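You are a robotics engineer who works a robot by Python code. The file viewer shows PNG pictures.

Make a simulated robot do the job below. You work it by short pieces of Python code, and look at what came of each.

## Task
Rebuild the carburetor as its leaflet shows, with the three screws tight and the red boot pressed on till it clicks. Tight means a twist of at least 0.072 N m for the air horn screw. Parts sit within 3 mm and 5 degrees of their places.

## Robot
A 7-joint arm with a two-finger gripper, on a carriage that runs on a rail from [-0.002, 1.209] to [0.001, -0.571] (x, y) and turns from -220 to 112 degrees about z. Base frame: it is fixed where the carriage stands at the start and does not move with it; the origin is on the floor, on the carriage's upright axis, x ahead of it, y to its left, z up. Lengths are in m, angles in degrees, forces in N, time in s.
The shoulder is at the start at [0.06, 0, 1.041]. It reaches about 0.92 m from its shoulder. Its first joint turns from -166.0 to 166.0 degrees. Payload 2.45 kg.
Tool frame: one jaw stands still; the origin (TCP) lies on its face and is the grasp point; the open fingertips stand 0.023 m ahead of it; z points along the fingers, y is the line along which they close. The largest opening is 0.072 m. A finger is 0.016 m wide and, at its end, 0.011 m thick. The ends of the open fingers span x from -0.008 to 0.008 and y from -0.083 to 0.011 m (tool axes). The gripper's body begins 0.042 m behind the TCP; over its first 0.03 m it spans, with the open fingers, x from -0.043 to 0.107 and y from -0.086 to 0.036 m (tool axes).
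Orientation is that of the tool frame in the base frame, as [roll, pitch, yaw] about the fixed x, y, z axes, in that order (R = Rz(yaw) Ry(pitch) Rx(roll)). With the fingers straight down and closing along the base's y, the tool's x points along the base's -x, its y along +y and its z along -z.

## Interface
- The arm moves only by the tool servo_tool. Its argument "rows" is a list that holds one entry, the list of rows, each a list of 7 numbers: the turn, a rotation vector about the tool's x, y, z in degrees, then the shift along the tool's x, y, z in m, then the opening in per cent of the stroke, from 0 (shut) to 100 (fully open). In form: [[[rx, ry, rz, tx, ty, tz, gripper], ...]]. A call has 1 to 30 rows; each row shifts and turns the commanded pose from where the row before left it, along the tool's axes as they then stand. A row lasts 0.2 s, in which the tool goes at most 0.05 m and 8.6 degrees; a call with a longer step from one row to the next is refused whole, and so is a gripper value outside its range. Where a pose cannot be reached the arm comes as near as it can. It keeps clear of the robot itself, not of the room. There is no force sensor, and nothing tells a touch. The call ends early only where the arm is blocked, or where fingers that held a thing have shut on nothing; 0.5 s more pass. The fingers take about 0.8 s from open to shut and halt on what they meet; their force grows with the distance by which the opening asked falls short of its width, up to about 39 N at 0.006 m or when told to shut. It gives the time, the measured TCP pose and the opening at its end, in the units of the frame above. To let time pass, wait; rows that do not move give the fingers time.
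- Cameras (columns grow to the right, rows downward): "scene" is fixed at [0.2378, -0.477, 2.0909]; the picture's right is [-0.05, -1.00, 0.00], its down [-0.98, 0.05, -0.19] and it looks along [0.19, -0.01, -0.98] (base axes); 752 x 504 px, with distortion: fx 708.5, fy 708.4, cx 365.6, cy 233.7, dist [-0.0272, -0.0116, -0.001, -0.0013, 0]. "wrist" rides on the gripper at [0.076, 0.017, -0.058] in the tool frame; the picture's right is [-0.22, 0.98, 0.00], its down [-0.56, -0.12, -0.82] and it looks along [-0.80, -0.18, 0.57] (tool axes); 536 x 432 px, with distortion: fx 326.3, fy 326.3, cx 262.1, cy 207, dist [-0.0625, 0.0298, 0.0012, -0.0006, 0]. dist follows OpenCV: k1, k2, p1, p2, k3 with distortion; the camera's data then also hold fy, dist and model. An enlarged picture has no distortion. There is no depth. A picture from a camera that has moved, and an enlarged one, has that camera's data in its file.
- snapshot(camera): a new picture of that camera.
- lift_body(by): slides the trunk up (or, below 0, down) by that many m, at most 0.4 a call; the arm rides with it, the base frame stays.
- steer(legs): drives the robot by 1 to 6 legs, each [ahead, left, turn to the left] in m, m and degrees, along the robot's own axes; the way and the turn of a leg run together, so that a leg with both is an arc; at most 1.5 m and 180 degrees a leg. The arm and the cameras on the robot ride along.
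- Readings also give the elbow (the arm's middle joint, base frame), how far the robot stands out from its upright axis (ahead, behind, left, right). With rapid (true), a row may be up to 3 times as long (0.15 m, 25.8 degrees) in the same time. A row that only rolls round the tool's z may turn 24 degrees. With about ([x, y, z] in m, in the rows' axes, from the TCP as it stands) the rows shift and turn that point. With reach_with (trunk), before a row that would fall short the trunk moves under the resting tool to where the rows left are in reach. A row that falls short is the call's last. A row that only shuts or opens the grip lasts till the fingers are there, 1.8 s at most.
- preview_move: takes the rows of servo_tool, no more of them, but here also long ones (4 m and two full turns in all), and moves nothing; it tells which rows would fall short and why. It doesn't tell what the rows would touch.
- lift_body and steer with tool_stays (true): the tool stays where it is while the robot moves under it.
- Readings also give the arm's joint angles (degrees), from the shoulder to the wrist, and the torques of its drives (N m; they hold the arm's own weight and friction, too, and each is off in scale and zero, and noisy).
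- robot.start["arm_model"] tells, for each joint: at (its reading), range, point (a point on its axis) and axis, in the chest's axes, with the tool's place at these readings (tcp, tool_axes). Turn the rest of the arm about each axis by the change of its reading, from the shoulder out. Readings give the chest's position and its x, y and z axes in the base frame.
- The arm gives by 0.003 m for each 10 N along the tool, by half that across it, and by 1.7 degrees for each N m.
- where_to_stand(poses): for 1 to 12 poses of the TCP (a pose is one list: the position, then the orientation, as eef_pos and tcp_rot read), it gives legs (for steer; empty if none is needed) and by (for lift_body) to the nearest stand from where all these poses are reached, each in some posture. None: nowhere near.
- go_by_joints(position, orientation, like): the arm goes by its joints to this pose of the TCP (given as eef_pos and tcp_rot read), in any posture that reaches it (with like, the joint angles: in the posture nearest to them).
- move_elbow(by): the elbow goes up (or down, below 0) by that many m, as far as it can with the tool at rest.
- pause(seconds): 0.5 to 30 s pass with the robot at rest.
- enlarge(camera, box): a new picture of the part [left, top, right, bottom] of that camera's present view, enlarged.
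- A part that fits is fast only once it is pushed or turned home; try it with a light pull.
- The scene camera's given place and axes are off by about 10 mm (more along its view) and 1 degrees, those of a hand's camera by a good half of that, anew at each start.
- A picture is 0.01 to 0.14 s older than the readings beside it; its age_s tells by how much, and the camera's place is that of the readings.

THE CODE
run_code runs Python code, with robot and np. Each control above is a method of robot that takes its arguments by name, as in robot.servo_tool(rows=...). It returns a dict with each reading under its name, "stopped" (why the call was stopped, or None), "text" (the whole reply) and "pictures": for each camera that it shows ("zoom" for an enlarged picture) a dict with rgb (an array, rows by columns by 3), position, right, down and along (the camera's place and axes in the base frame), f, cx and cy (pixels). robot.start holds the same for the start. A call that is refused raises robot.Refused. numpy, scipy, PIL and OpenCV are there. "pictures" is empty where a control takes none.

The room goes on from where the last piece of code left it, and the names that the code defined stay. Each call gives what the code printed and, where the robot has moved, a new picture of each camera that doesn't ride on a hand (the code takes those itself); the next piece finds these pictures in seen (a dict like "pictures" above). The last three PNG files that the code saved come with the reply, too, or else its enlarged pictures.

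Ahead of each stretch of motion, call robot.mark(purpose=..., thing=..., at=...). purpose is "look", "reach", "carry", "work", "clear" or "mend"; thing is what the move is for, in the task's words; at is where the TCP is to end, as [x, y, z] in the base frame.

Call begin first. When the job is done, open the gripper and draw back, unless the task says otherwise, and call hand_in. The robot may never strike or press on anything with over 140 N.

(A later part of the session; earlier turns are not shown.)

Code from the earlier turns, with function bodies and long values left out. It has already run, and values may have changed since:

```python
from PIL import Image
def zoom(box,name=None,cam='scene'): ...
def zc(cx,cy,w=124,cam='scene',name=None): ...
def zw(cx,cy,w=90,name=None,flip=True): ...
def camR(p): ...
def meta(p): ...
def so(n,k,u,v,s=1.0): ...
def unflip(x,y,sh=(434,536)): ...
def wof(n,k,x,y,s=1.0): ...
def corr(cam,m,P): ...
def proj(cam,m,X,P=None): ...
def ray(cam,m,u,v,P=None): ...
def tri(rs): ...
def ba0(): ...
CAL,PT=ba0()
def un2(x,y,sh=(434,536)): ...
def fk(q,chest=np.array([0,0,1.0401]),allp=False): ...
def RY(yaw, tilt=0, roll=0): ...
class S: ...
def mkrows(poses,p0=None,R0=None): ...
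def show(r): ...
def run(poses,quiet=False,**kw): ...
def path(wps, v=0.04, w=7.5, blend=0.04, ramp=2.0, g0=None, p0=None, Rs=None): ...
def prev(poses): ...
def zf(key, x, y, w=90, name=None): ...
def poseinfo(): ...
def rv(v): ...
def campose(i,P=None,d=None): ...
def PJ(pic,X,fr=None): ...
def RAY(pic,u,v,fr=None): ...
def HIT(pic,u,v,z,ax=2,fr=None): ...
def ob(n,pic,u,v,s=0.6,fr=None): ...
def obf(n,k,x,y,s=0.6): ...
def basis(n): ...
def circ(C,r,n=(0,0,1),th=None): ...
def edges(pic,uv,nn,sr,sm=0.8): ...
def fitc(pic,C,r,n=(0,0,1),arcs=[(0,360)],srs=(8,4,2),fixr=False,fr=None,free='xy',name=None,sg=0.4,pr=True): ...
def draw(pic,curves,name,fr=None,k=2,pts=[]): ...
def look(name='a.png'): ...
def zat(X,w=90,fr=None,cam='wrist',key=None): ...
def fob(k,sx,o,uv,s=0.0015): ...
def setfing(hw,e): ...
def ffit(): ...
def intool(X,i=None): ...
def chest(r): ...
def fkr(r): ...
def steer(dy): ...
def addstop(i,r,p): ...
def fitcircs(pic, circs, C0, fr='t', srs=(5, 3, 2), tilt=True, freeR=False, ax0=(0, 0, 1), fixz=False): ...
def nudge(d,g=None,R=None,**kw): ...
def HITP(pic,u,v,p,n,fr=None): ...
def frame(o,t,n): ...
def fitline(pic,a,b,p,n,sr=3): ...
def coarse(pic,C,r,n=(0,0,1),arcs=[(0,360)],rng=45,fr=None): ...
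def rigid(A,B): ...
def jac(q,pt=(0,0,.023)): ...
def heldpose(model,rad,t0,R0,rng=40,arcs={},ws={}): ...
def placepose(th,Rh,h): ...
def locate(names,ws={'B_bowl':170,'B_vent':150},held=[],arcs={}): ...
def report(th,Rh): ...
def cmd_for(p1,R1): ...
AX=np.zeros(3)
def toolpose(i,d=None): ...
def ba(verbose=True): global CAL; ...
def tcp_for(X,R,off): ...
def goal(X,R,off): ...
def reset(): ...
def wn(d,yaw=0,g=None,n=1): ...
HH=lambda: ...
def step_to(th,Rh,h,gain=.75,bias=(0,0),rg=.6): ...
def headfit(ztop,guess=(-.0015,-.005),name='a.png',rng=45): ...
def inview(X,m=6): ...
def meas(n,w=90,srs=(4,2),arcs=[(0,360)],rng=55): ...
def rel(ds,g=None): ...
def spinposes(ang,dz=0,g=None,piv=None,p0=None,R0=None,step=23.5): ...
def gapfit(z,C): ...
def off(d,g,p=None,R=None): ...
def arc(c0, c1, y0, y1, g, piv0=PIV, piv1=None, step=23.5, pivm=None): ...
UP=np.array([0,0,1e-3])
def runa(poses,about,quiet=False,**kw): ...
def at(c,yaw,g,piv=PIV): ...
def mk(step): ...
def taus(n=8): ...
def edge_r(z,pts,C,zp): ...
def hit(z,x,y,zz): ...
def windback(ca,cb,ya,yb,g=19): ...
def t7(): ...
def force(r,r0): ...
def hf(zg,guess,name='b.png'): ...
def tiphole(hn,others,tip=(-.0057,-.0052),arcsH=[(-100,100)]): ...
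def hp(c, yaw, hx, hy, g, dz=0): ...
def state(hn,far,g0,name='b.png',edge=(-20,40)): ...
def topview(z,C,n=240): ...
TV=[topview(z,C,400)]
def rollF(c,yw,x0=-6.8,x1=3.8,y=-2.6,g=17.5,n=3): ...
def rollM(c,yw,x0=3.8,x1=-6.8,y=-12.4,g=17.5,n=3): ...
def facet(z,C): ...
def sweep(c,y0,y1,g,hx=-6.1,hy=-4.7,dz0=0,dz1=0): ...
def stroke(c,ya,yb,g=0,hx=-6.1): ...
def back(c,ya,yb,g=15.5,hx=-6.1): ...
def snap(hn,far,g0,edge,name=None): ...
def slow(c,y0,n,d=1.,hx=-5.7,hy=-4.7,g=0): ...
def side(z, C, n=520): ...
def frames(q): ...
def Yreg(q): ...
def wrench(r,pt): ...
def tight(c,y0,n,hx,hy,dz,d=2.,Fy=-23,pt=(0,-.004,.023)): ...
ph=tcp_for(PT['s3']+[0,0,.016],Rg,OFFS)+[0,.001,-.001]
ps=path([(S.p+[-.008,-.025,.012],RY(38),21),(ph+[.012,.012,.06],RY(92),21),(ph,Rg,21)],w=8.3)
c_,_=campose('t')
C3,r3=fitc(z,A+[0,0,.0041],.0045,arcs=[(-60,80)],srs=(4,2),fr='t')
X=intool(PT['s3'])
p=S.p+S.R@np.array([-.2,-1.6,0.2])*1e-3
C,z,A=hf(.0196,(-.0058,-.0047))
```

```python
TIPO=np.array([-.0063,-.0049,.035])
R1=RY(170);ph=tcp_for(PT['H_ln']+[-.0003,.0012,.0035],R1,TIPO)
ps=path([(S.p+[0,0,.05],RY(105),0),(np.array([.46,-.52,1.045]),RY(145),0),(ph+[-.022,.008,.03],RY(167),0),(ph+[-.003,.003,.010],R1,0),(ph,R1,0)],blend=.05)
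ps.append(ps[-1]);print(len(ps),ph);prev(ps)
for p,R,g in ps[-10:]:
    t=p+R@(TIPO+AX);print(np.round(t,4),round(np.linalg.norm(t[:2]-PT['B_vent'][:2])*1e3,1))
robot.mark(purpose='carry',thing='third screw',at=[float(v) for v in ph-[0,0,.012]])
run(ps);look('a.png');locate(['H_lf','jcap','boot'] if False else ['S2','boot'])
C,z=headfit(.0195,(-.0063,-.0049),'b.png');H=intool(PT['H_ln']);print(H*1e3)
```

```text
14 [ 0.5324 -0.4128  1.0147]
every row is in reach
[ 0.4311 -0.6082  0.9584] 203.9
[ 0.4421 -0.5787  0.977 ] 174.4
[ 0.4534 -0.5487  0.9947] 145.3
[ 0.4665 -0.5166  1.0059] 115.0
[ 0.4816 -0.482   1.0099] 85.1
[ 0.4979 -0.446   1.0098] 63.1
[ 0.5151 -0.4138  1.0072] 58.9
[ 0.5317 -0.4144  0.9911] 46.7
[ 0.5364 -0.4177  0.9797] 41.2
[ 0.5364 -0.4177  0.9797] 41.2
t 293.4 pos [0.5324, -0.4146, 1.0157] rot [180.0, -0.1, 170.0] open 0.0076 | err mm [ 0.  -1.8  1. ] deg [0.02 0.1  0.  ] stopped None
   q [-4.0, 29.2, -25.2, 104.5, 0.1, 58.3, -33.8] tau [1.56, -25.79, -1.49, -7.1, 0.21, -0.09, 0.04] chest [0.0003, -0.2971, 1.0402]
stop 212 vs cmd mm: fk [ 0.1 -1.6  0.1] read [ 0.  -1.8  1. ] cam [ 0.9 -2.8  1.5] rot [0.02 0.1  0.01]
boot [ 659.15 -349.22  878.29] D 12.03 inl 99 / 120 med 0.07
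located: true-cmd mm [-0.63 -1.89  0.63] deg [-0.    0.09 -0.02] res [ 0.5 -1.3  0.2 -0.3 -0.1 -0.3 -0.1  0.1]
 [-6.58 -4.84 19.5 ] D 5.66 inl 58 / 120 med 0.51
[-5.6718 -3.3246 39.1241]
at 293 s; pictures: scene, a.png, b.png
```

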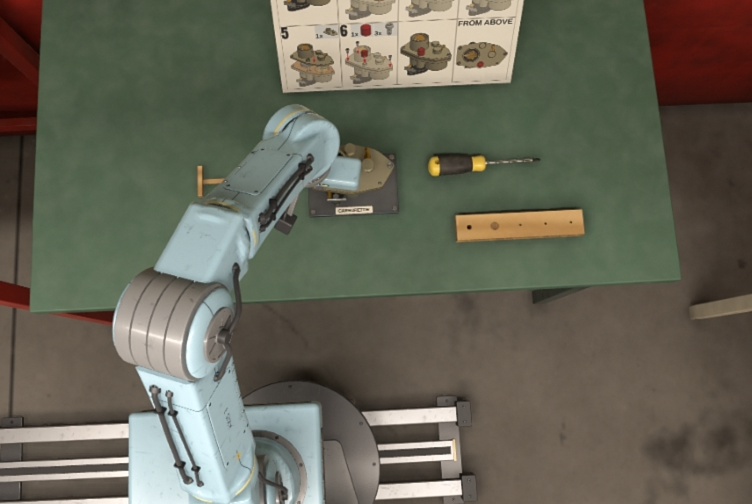

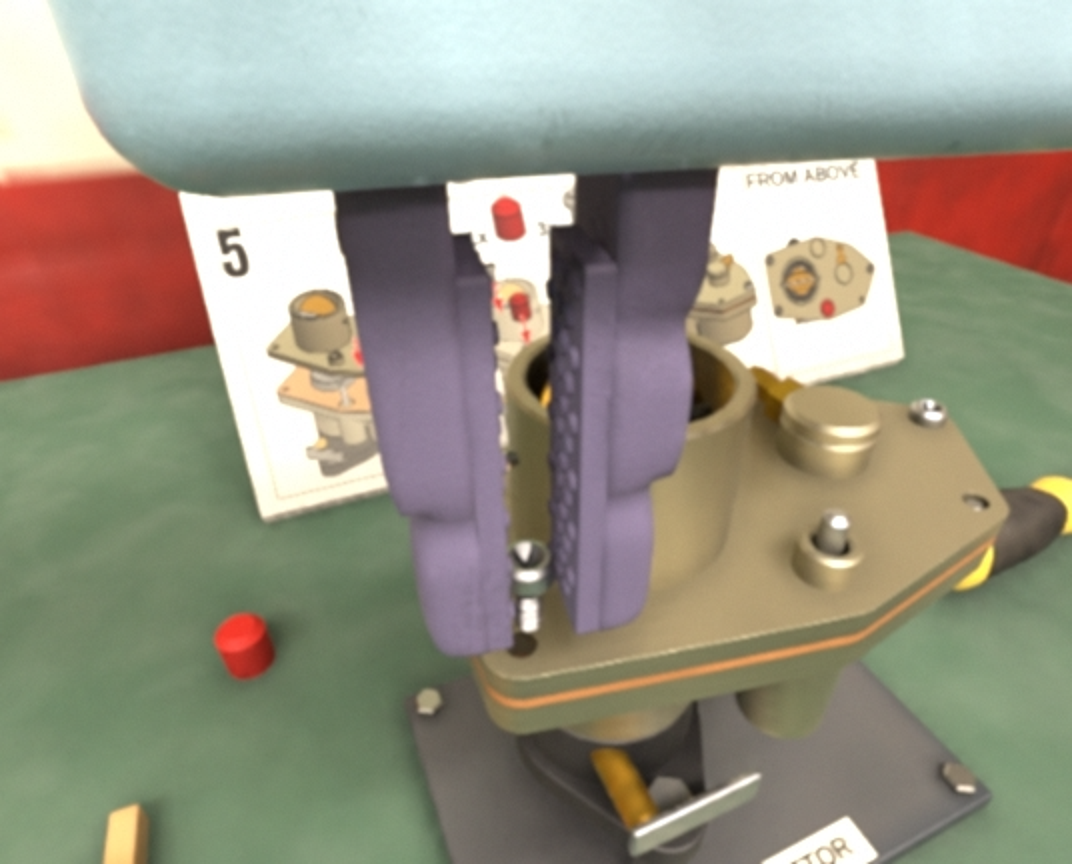

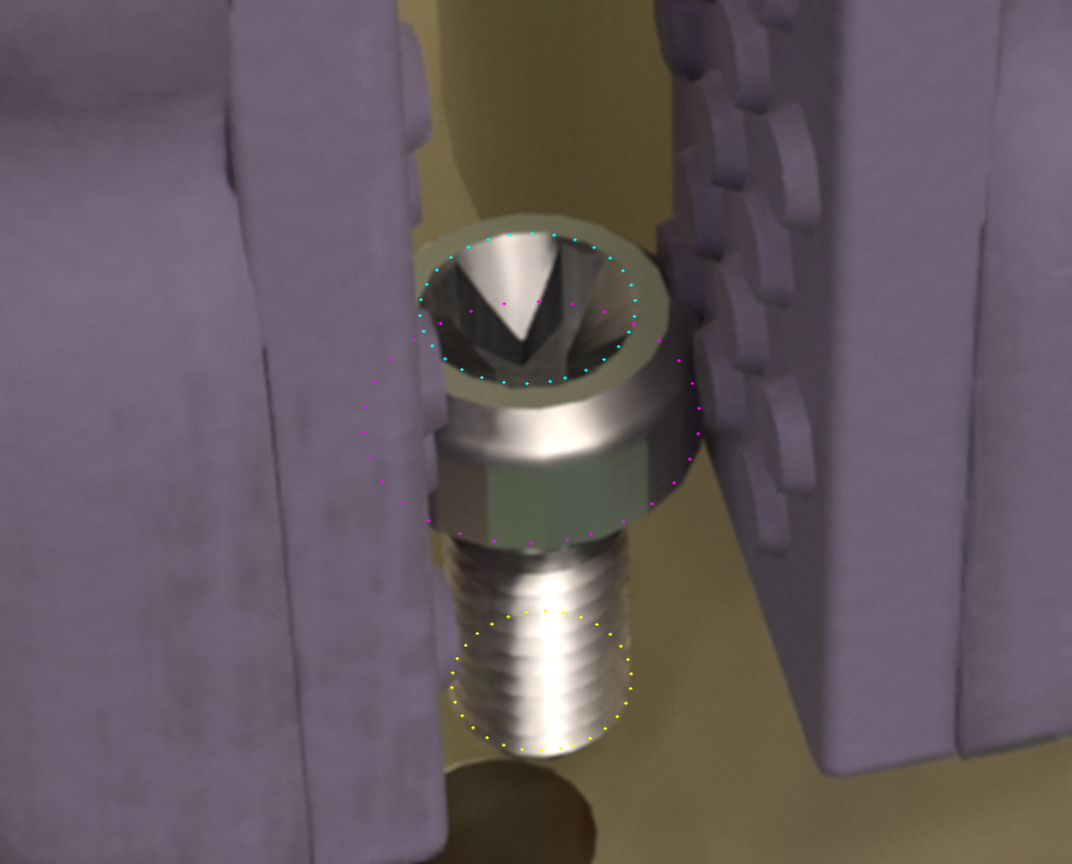

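```python
reset()
z=zat([-.0055,-.005,.030],90,'t');T,_=fitc(z,np.array([-.0063,-.0048,.0340]),.00255,arcs=[(-90,90)],srs=(5,3,2),fr='t',fixr=True)
def holeobs(hn,z,guess,arcs):
    H=intool(PT[hn]);Hg=coarse(z,np.array([guess[0],guess[1],H[2]]),.00283,arcs=arcs,rng=14,fr='t');H2,_=fitc(z,Hg,.00283,arcs=arcs,srs=(4,2),fr='t',fixr=True);ob(hn,z,*PJ(z,H2,'t'),z['f']*.0004);return H2
H2=holeobs('H_ln',z,(-.0047,-.0035),[(-170,20)])
locate(['H_dow','S1','boot']);H=intool(PT['H_ln']);print('hole',H*1e3,'hole-tip',(H-T)*1e3)
draw(z,[circ(T,.00255)[::3],circ(H,.00283)[::3]],'b.png','t')
BOSS=np.array([.5299,-.4789,.9762])
zb=zat(BOSS+[0,0,.006],90,key='boss212');draw(zb,[circ(BOSS+[0,0,.0065],.0036)[::3],circ(BOSS,.0065)[::3],circ(BOSS+[0,0,.015],.0025)[::3]],'a.png')
zc=zat(PT['boot']-[0,0,.01],90,key='boot212');draw(zc,[circ(PT['boot'],.006)[::3],circ(PT['boot']-[0,0,.02],.009)[::3]],'c.png')
```

```text
[-6.42 -4.78 34.  ] D 5.1 inl 59 / 60 med 0.26
 [-5.34 -3.21 38.93] D 5.66 inl 61 / 64 med 0.21
H_dow [ 530.93 -523.22  976.24] D 5.7 inl 114 / 120 med 0.27
boot [ 659.15 -349.2   878.29] D 12.04 inl 105 / 120 med 0.18
located: true-cmd mm [-0.39 -2.04  0.54] deg [-0.01  0.1   0.05] res [ 0.7 -1.5  0.1 -0.3 -0.   0.5 -0.1 -0.1  0.1  0.2  0.  -0. ]
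hole [-5.4123 -3.226  39.0311] hole-tip [1.0058 1.5551 5.0311]
at 293 s; pictures: b.png, a.png, c.png
```

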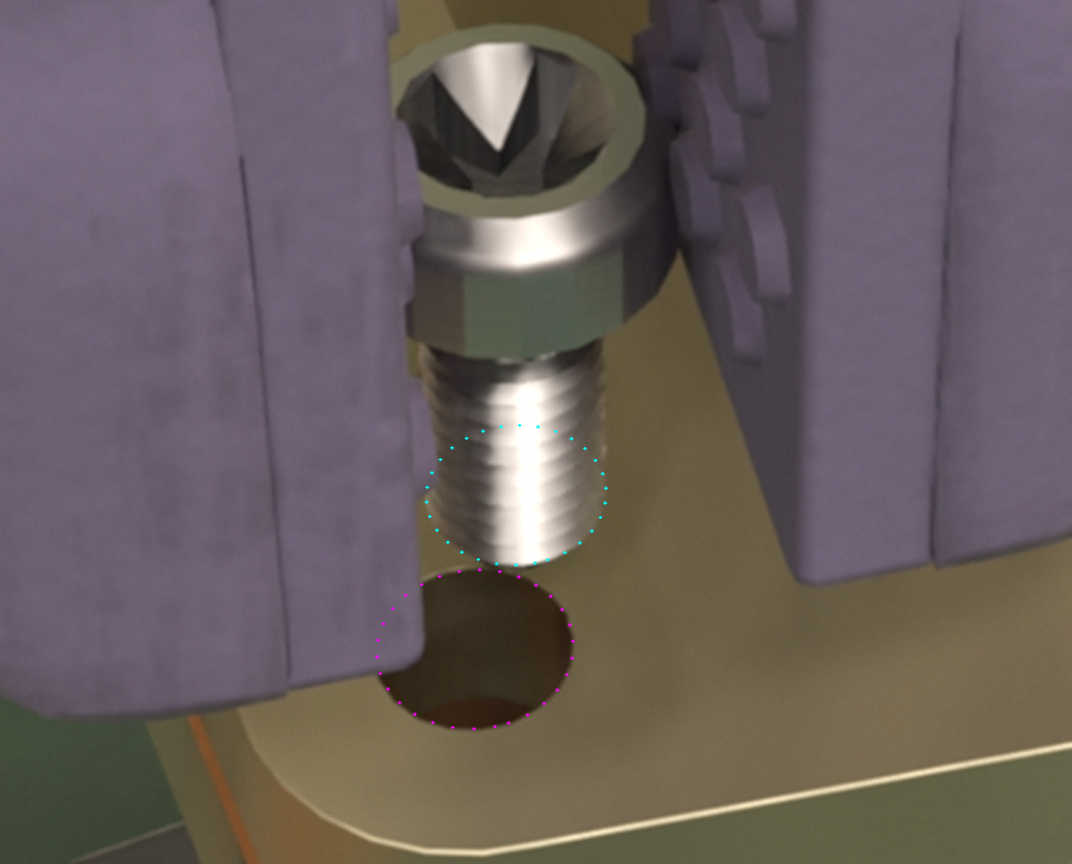

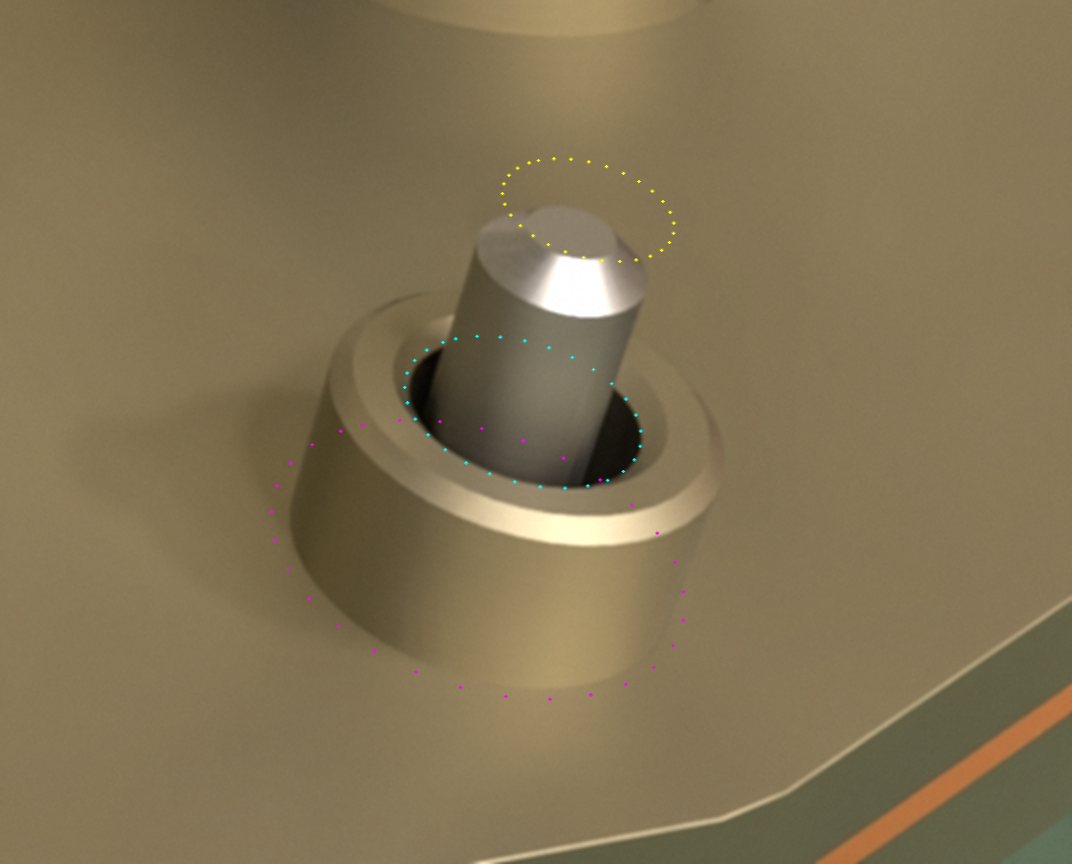

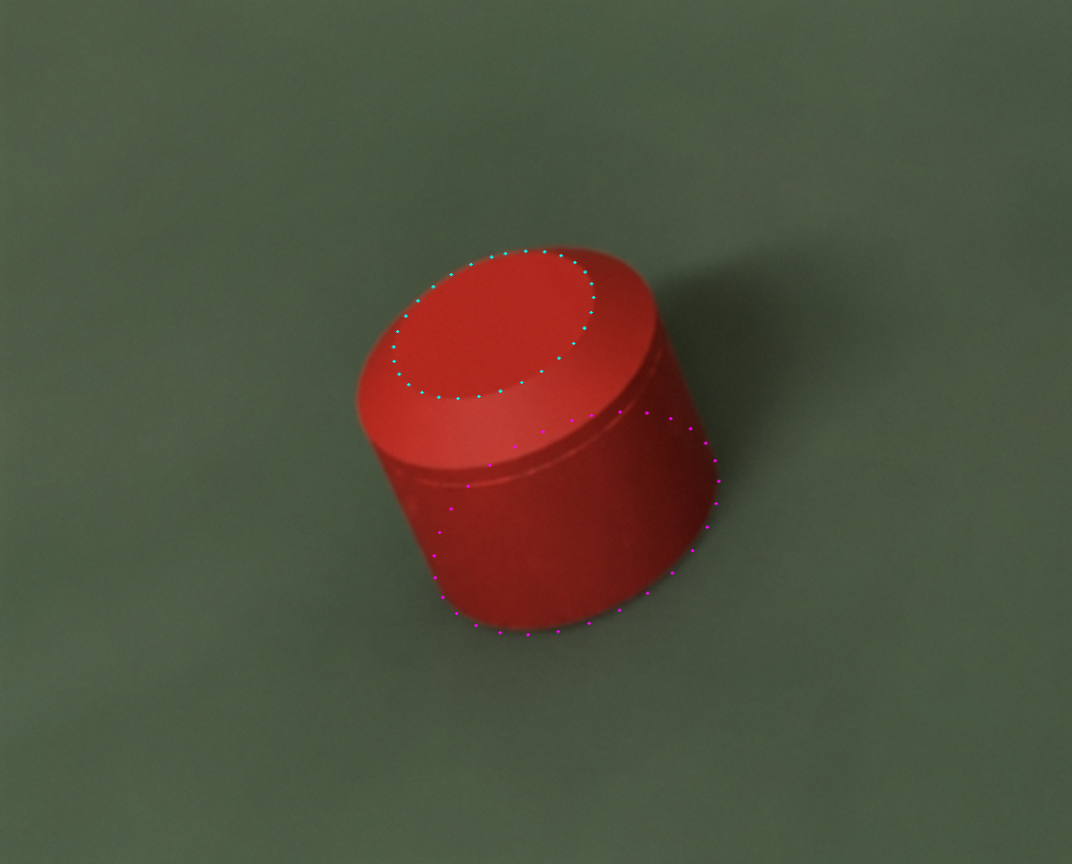

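```python
def hole3(guess,arcs):
    look(None);z=zat([-.0055,-.005,.028],90,'t');locate(['H_dow','boot']);H=intool(PT['H_ln'])
    print('hole',H*1e3,'hole-tip',(H-T)*1e3,'wrench',wrench(S.last,(-.005,-.004,.03)).round(2))
    draw(z,[circ(T,.00255)[::3],circ(H,.00283)[::3]],'b.png','t');return H,z
rel([[.8,1.6,2],[.8,1.6,4],[.8,1.6,4]]);H,z=hole3(None,None)
```

```text
t 294.1 pos [0.532, -0.4142, 1.0099] rot [180.0, -0.1, 170.0] open 0.0076 | err mm [ 0.1 -3.1 -0.8] deg [0.02 0.1  0.  ] stopped None
   q [-4.1, 29.4, -25.0, 105.0, 0.6, 57.4, -33.5] tau [2.25, -25.44, -1.09, -7.41, 0.18, -0.05, 0.01] chest [0.0005, -0.2972, 1.0401]
stop 213 vs cmd mm: fk [ 0.5 -1.3 -0.2] read [ 0.1 -3.1 -0.8] cam [ 0.3 -3.3 -0.3] rot [ 0.04  0.11 -0.01]
H_dow [ 530.6  -523.05  976.24] D 5.66 inl 115 / 120 med 0.28
boot [ 658.58 -349.66  878.29] D 11.99 inl 94 / 120 med 0.21
located: true-cmd mm [-0.18 -1.66  0.26] deg [ 0.01  0.11 -0.01] res [ 0.9 -1.   0.5 -0.4  0.   0.   0.   0.1 -0.1 -0. ]
hole [-6.0777 -5.2331 34.7466] hole-tip [ 0.3404 -0.452   0.7466] wrench [-0.48  0.03  0.66 -0.  ]
at 294 s; pictures: scene, b.png
```

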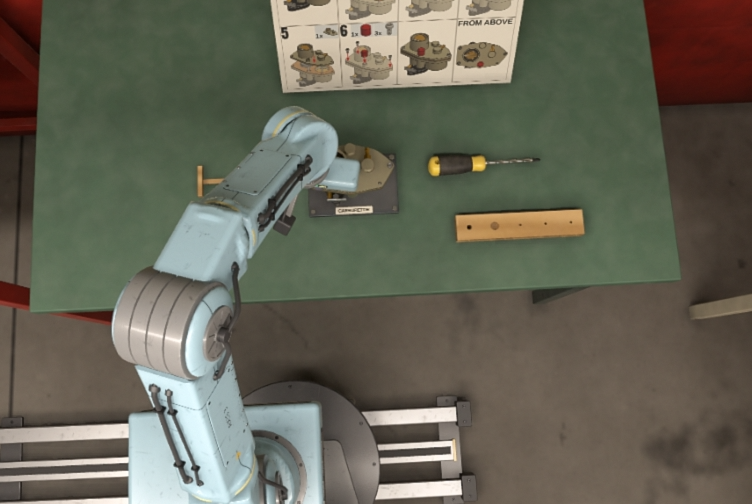

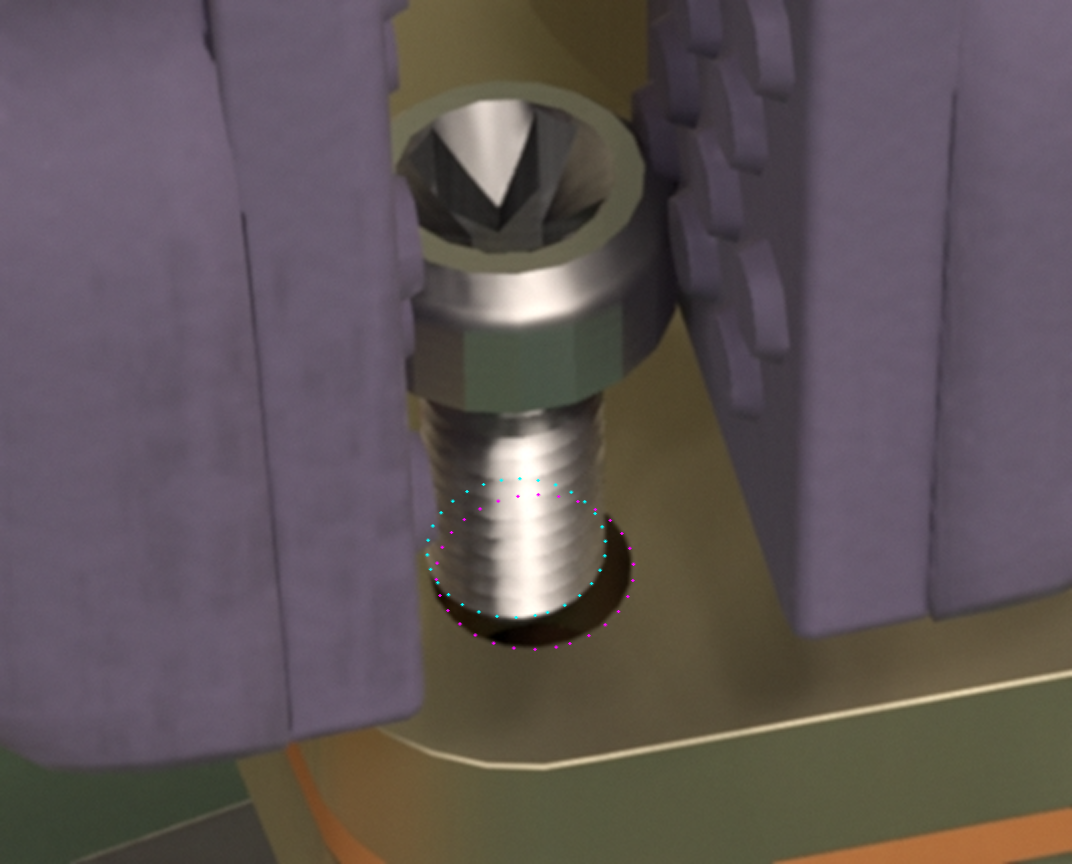

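```python
rel([[.15,-.25,.8],[.15,-.25,3.8]]);w=wrench(S.last,(-.005,-.004,.03));print(w.round(2))
if w[2]<3: rel([[0,0,2.5],[0,0,4.9],[0,0,4.9]])
H,z=hole3(None,None)
```

```text
t 294.9 pos [0.5312, -0.4139, 1.0062] rot [180.0, -0.1, 170.0] open 0.0076 | err mm [-0.5 -2.6 -0.7] deg [0.02 0.1  0.  ] stopped None
   q [-4.0, 29.7, -24.9, 105.4, 1.0, 56.7, -33.5] tau [2.22, -25.43, -1.44, -6.88, 0.1, 0.05, 0.0] chest [0.0006, -0.2971, 1.0401]
[ 0.46 -0.24  0.75 -0.02]
t 295.5 pos [0.5331, -0.4135, 1.0023] rot [-179.9, 0.0, 170.1] open 0.0076 | err mm [ 1.4 -2.2  0.3] deg [-0.1   0.02  0.1 ] stopped None
   q [-3.9, 30.0, -24.7, 105.6, 1.5, 55.8, -33.4] tau [2.37, -25.04, -1.47, -6.32, 0.05, 0.32, -0.02] chest [0.0006, -0.2971, 1.0401]
stop 215 vs cmd mm: fk [ 0.9 -0.9  0.5] read [ 1.4 -2.2  0.3] cam [ 1.8 -3.   0.9] rot [-0.06  0.02  0.06]
H_dow [ 531.81 -523.52  976.24] D 5.71 inl 118 / 120 med 0.22
boot [ 660.05 -348.98  878.29] D 12.05 inl 96 / 120 med 0.19
located: true-cmd mm [-0.27 -1.77  0.3 ] deg [-0.1   0.04  0.05] res [ 0.1 -1.5 -0.1 -0.5  0.2 -0.1  0.   0.1 -0.1 -0.1]
hole [-6.2391 -4.8278 26.1071] hole-tip [ 0.1789 -0.0466 -7.8929] wrench [ 1.95 -0.18  1.04 -0.04]
at 296 s; pictures: scene, b.png
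```

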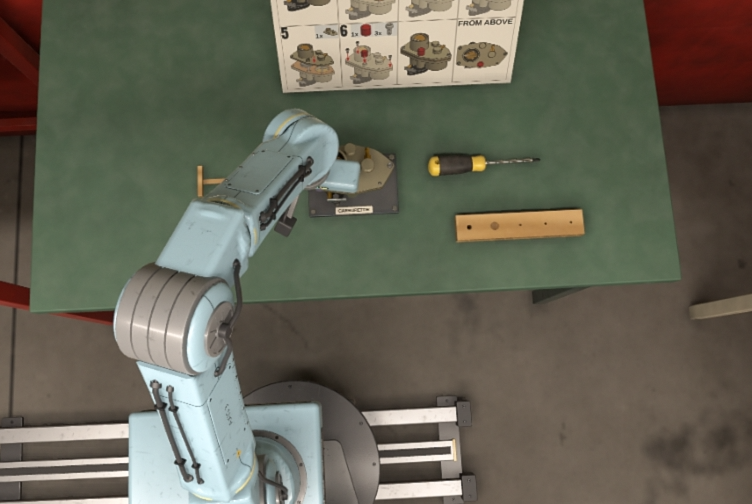

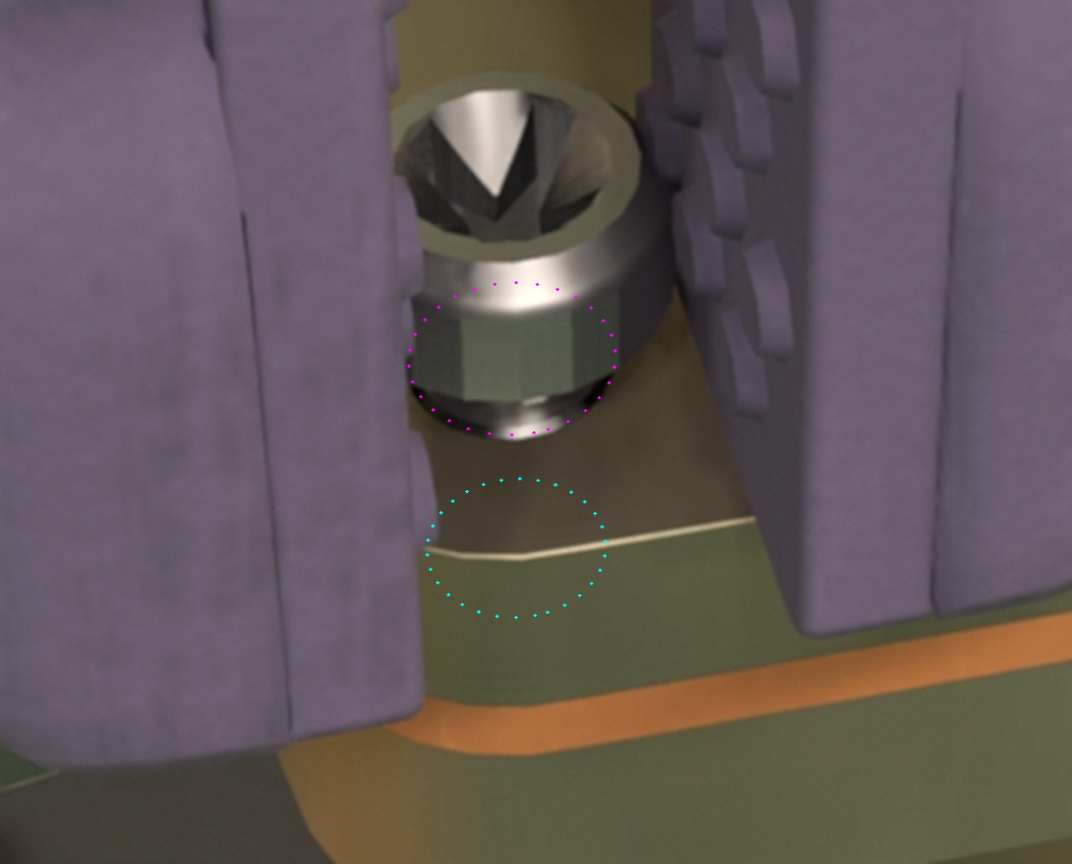

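```python
cn=S.p+S.R@np.array([-6.3+1.5-.4,-4.8+.7,20])*1e-3;print(cn,cn-PT['H_ln'])
robot.mark(purpose='work',thing='third screw',at=[float(v) for v in hp(cn,79,-6.2,-4.7,0)[0]])
run(sweep(cn,170,79,0,-6.2,dz0=-.7,dz1=-.9));print(wrench(S.last,(-.005,-.004,.023)).round(2))
H,gp,C,z=snap('H_ln',['S2'],.0028,(-55,-10),'b.png');look('a.png');turned3=91
```

```text
[ 0.5361 -0.4162  0.982 ] [-0.0006  0.0027  0.0058]
t 297.1 pos [0.5416, -0.4145, 1.0023] rot [-179.9, 0.1, 78.9] open 0.0076 | err mm [ 0.7 -2.1  1.2] deg [-0.08  0.12 -0.1 ] stopped None
   q [-21.2, 39.2, -52.1, 103.6, 18.9, 65.6, 37.2] tau [2.09, -24.26, -2.96, -4.87, 0.08, 0.13, 0.01] chest [0.0003, -0.297, 1.04]
[-0.58 -0.44  5.99 -0.  ]
stop 216 vs cmd mm: fk [ 0.3 -1.3  1. ] read [ 0.7 -2.1  1.2] cam [ 0.5 -2.4  0.9] rot [-0.09  0.14 -0.08]
hole in tool [-6.41 -4.73 25.84] gap 2.85 inl 11 used ['H_ln', 'S2']
yaw 78.9 facet 6.2 0.87 world phase 17.28
stop 216 vs cmd mm: fk [ 0.3 -1.3  1. ] read [ 0.7 -2.1  1.2] cam [ 0.5 -2.4  0.9] rot [-0.09  0.14 -0.08]
at 297 s; pictures: scene, b.png, a.png
```

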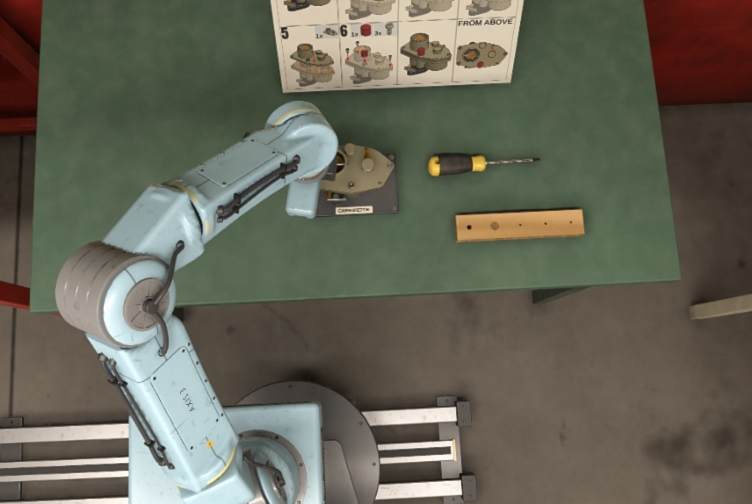

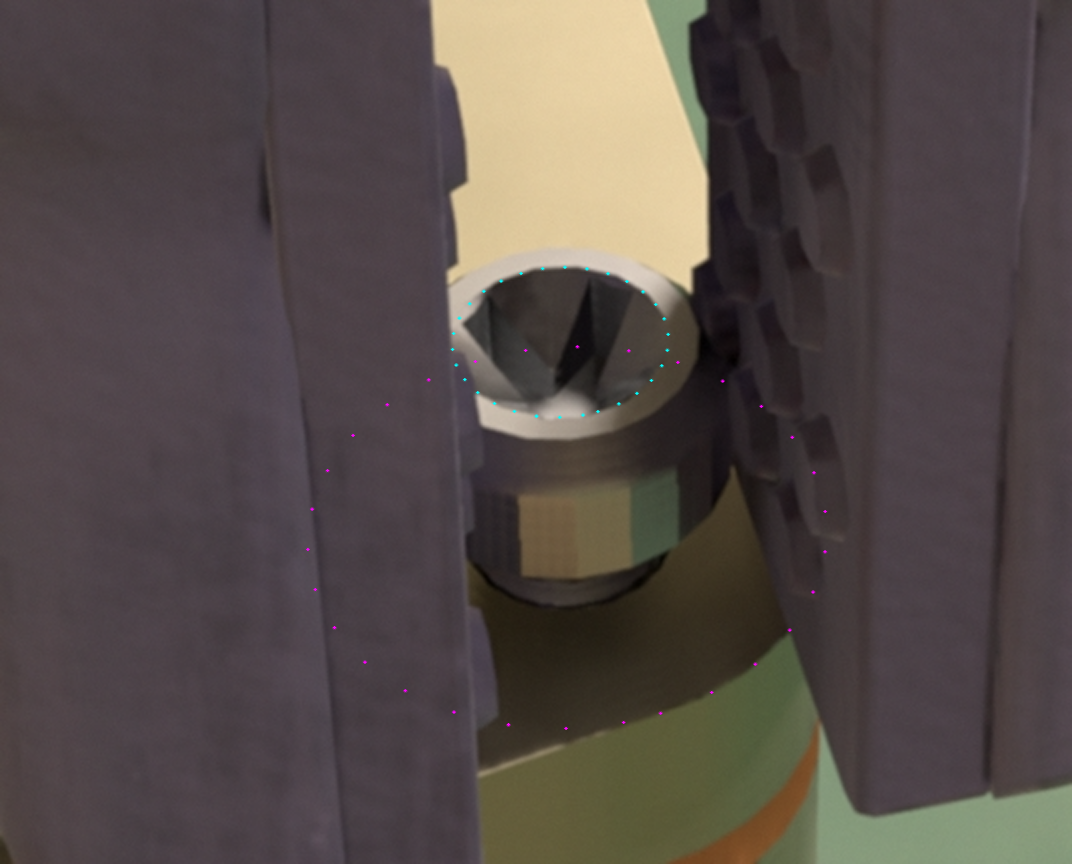

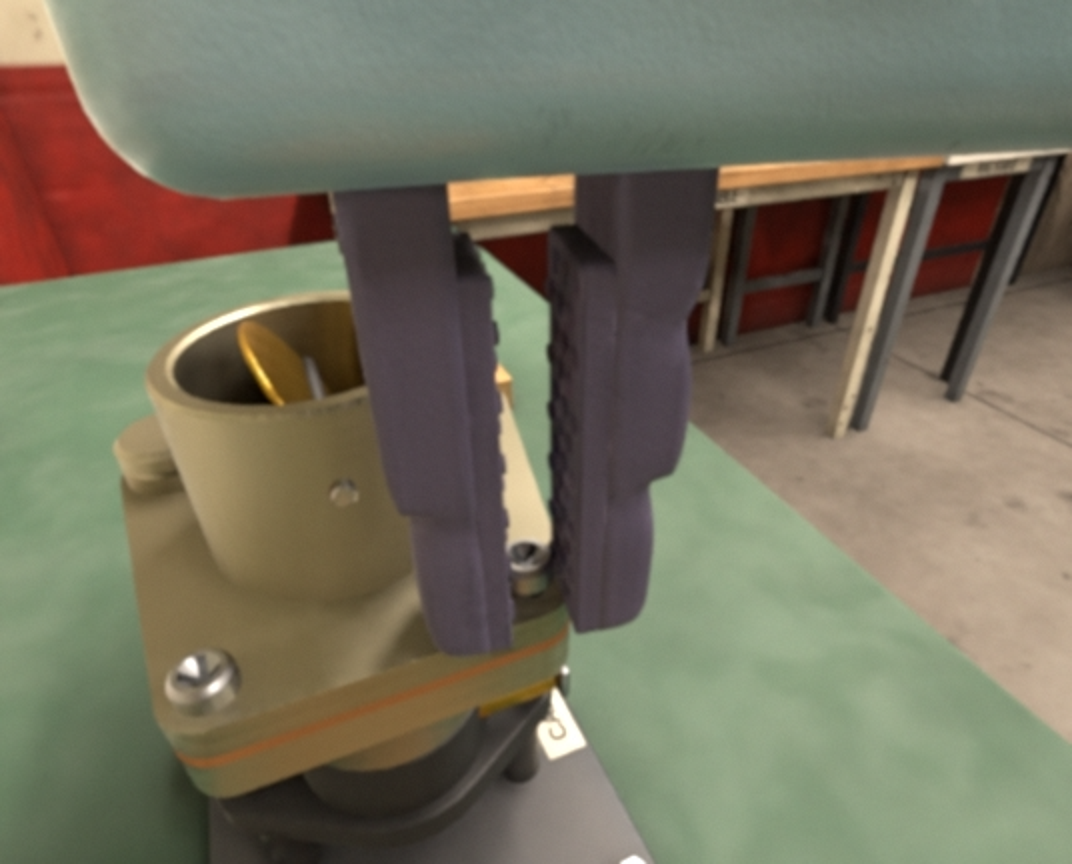

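```python
c3=cn+.5*UP
run(back(c3,174,79)+stroke(c3,174,76));print(wrench(S.last,(-.005,-.004,.023)).round(2))
H,gp,C,z=snap('H_ln',['S2'],.0026,(-55,-10),None)
assert .0252<H[2]<.0270 and -.0075<H[0]<-.005 and gp<.00278
for k in range(6):
    run(back(c3,174,76)+stroke(c3,174,76),quiet=True);print(S.last['time'],S.last['opening'],wrench(S.last,(-.005,-.004,.023)).round(2))
H,gp,C,z=snap('H_ln',['S2'],.0014,(-55,-10),'b.png')
```

```text
t 301.1 pos [0.5416, -0.415, 1.0021] rot [179.9, 0.2, 75.9] open 0.0076 | err mm [ 0.5 -2.3 -0.4] deg [-0.22 -0.05 -0.1 ] stopped None
   q [-21.3, 39.2, -52.1, 103.9, 19.2, 65.1, 40.4] tau [0.6, -26.71, -2.93, -7.2, 0.6, 0.39, 0.0] chest [0.0005, -0.2973, 1.0404]
[ 2.43  1.02 -0.34 -0.02]
stop 217 vs cmd mm: fk [-0.2 -1.  -1.3] read [ 0.5 -2.3 -0.4] cam [ 1.1 -2.6  0.6] rot [-0.24 -0.06 -0.17]
hole in tool [-6.33 -4.7  25.7 ] gap 2.71 inl 11 used ['H_ln', 'S2']
yaw 75.8 facet 9.02 0.88 world phase 5.19
305.1 0.0076 [1.25 1.99 2.05 0.03]
309.3 0.0076 [ 4.04 -0.61 -1.41  0.01]
313.6 0.0076 [0.78 1.17 1.7  0.05]
317.7 0.0076 [ 2.73 -1.47  1.54  0.01]
321.8 0.0079 [ 2.83 -0.12  1.1   0.02]
325.9 0.0084 [0.64 0.23 2.79 0.03]
stop 223 vs cmd mm: fk [ 1.2 -1.5  0.8] read [ 0.2 -0.4  1.1] cam [ 0.2 -3.   0.5] rot [ 0.05  0.09 -0.14]
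hole in tool [-6.99 -4.61 26.69] gap 1.48 inl 12 used ['H_ln', 'S2']
yaw 75.9 facet 7.86 0.8 world phase 4.0
at 326 s; pictures: scene, b.png
```

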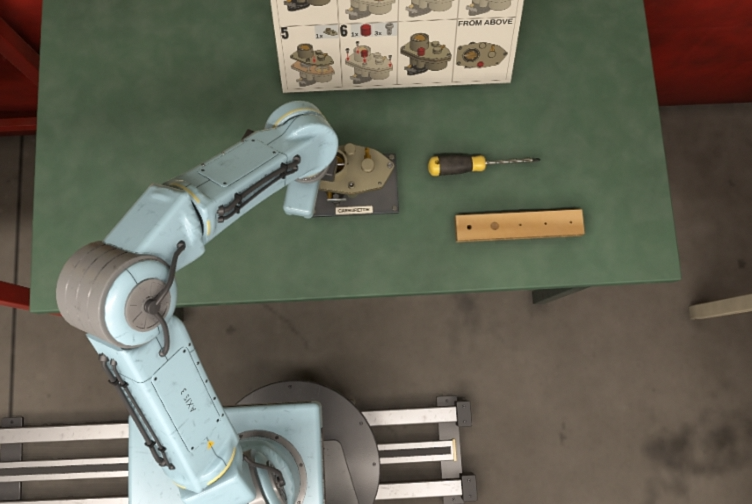

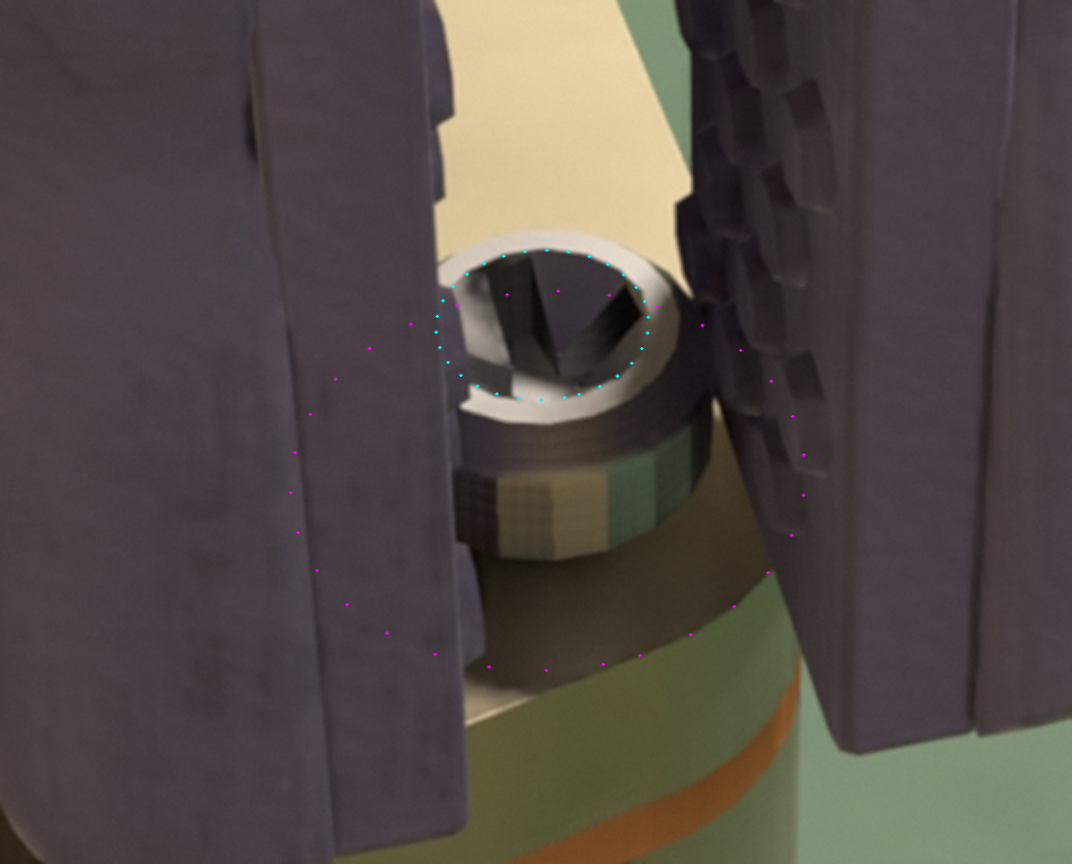

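```python
for k in range(8):
    c3=cn+(.3-.13*k)*UP
    run(back(c3,174,76,hx=-5.9)+stroke(c3,174,76,hx=-5.9)[:1],quiet=True) if k==7 else None
    if k==7:
        snap('H_ln',['H_dow','boot'],0.0001,(-14,2));run(stroke(c3,174,76,hx=-5.9)[1:],quiet=True)
    else: run(back(c3,174,76,hx=-5.9)+stroke(c3,174,76,hx=-5.9),quiet=True)
    print(S.last['time'],S.last['opening'],wrench(S.last,(-.005,-.004,.023)).round(2))
H,gp,C,z=snap('H_ln',['S2'],-.0001,(-55,-10),'b.png')
Image.fromarray(np.hstack(TV[-2:])).save('c.png')
```

```text
330.0 0.0078 [ 2.27 -1.63 -1.37  0.03]
334.2 0.0078 [-1.53  0.1   0.88 -0.04]
338.2 0.0078 [-0.47 -0.94  1.33 -0.02]
342.2 0.0083 [-1.15 -2.95  3.34  0.01]
346.4 0.0086 [-0.99 -3.26  2.97  0.  ]
350.5 0.0075 [-2.08 -2.49  6.42 -0.01]
354.7 0.0091 [-4.01 -3.54  6.64 -0.06]
stop 231 vs cmd mm: fk [-0.7 -2.8  1.4] read [-0.5 -2.2  1.6] cam [-1.2 -2.6  2.1] rot [ 0.04 -0.09 -0.02]
hole in tool [-6.83 -4.58 26.39] gap 0.78 inl 4 used ['H_ln', 'H_dow', 'boot']
yaw 174.0 facet 2.35 0.92 world phase 8.37
358.9 0.0077 [-3.03 -1.78  2.14 -0.04]
stop 232 vs cmd mm: fk [ 0.7 -1.6  0.9] read [ 1.3 -0.9  1.4] cam [-0.4 -2.8  0.7] rot [ 0.19 -0.04 -0.11]
hole in tool [-7.36 -4.61 26.1 ] gap 0.13 inl 11 used ['H_ln', 'S2']
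yaw 75.9 facet 3.05 0.84 world phase 17.16
at 359 s; pictures: scene, b.png, c.png
```

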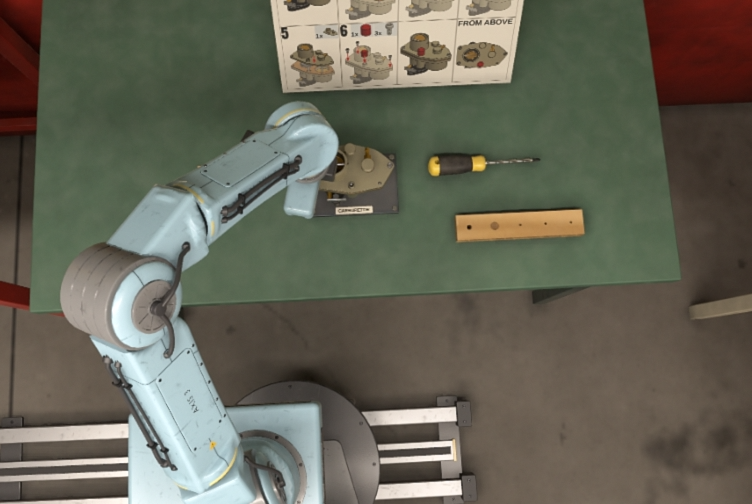

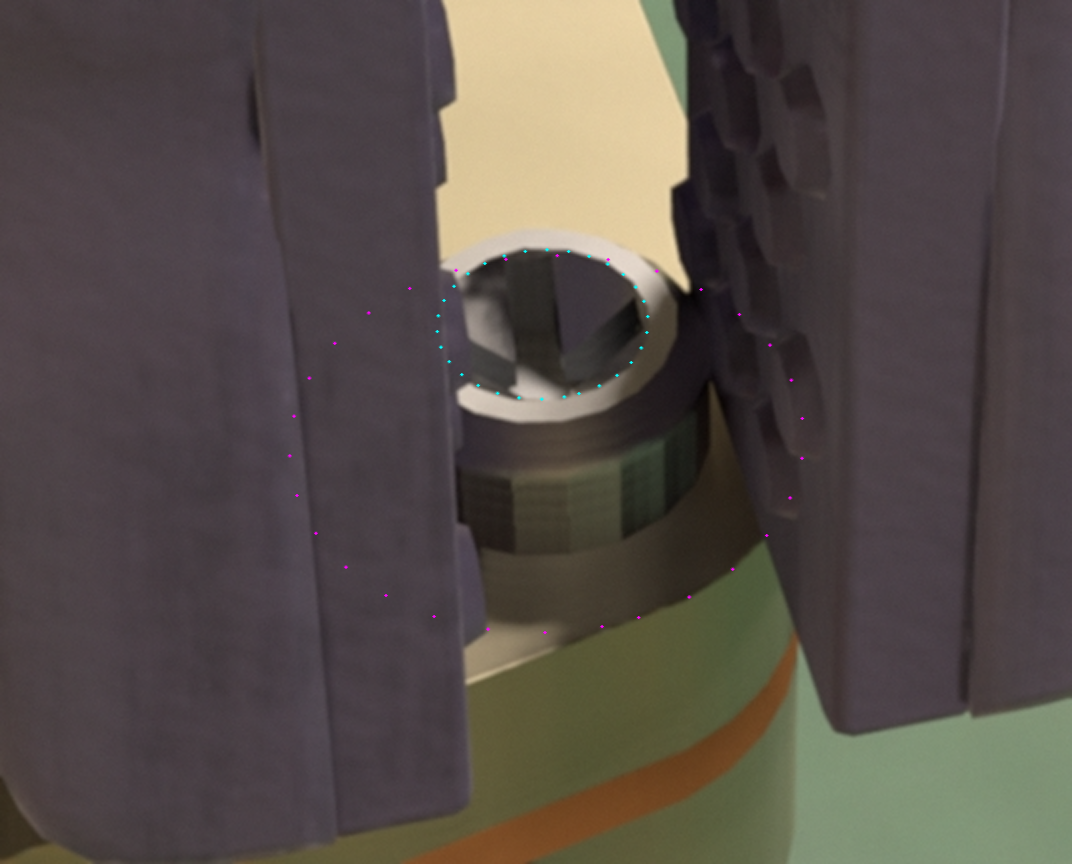

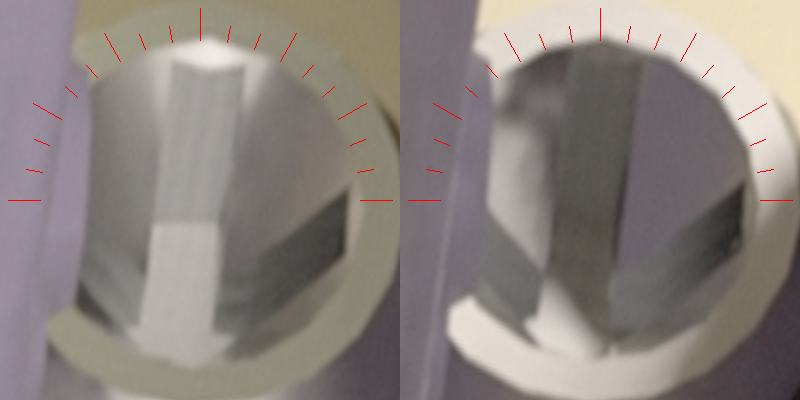

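```python
c3=cn-.7*UP
run(back(c3,173,76,hx=-5.2)[0:0]+[(S.p,S.R,15.5)]+[hp(c3,83,-5.2,-4.7,15.5)]+sweep(c3,83,173,15.5,-5.2)+[hp(c3,173,-5.2,-4.7,0)],quiet=True)
snap('H_ln',['H_dow','boot'],-.0004,(-14,2))
run(sweep(c3,173,77,0,-5.2));H,gp,C,z=snap('H_ln',['S2'],-.0001,(-55,-10),'b.png')
Image.fromarray(np.hstack(TV[-2:])).save('c.png')
```

```text
stop 233 vs cmd mm: fk [-1.5 -2.2  1.1] read [-0.1 -2.8  1.8] cam [-1.2 -2.5  1.7] rot [-0.03 -0.01 -0.06]
hole in tool [-6.72 -4.52 26.31] gap 0.68 inl 4 used ['H_ln', 'H_dow', 'boot']
yaw 172.9 facet 12.52 0.9 world phase 1.58
t 363.3 pos [0.542, -0.4125, 1.0018] rot [179.6, -0.1, 77.0] open 0.009 | err mm [1.2 1.  0.5] deg [ 0.01 -0.41 -0.  ] stopped None
   q [-19.7, 37.8, -49.3, 104.1, 17.9, 63.7, 41.1] tau [3.22, -22.93, -4.58, -4.16, -0.6, -0.04, 0.0] chest [0.0008, -0.2987, 1.0413]
stop 234 vs cmd mm: fk [ 0.1 -1.   1.3] read [1.2 1.  0.5] cam [ 0.2 -1.4  2.1] rot [ 0.05 -0.36 -0.03]
hole in tool [-7.13 -4.46 26.09] gap 0.15 inl 10 used ['H_ln', 'S2']
yaw 77.0 facet 12.19 0.89 world phase 7.22
at 363 s; pictures: scene, b.png, c.png
```

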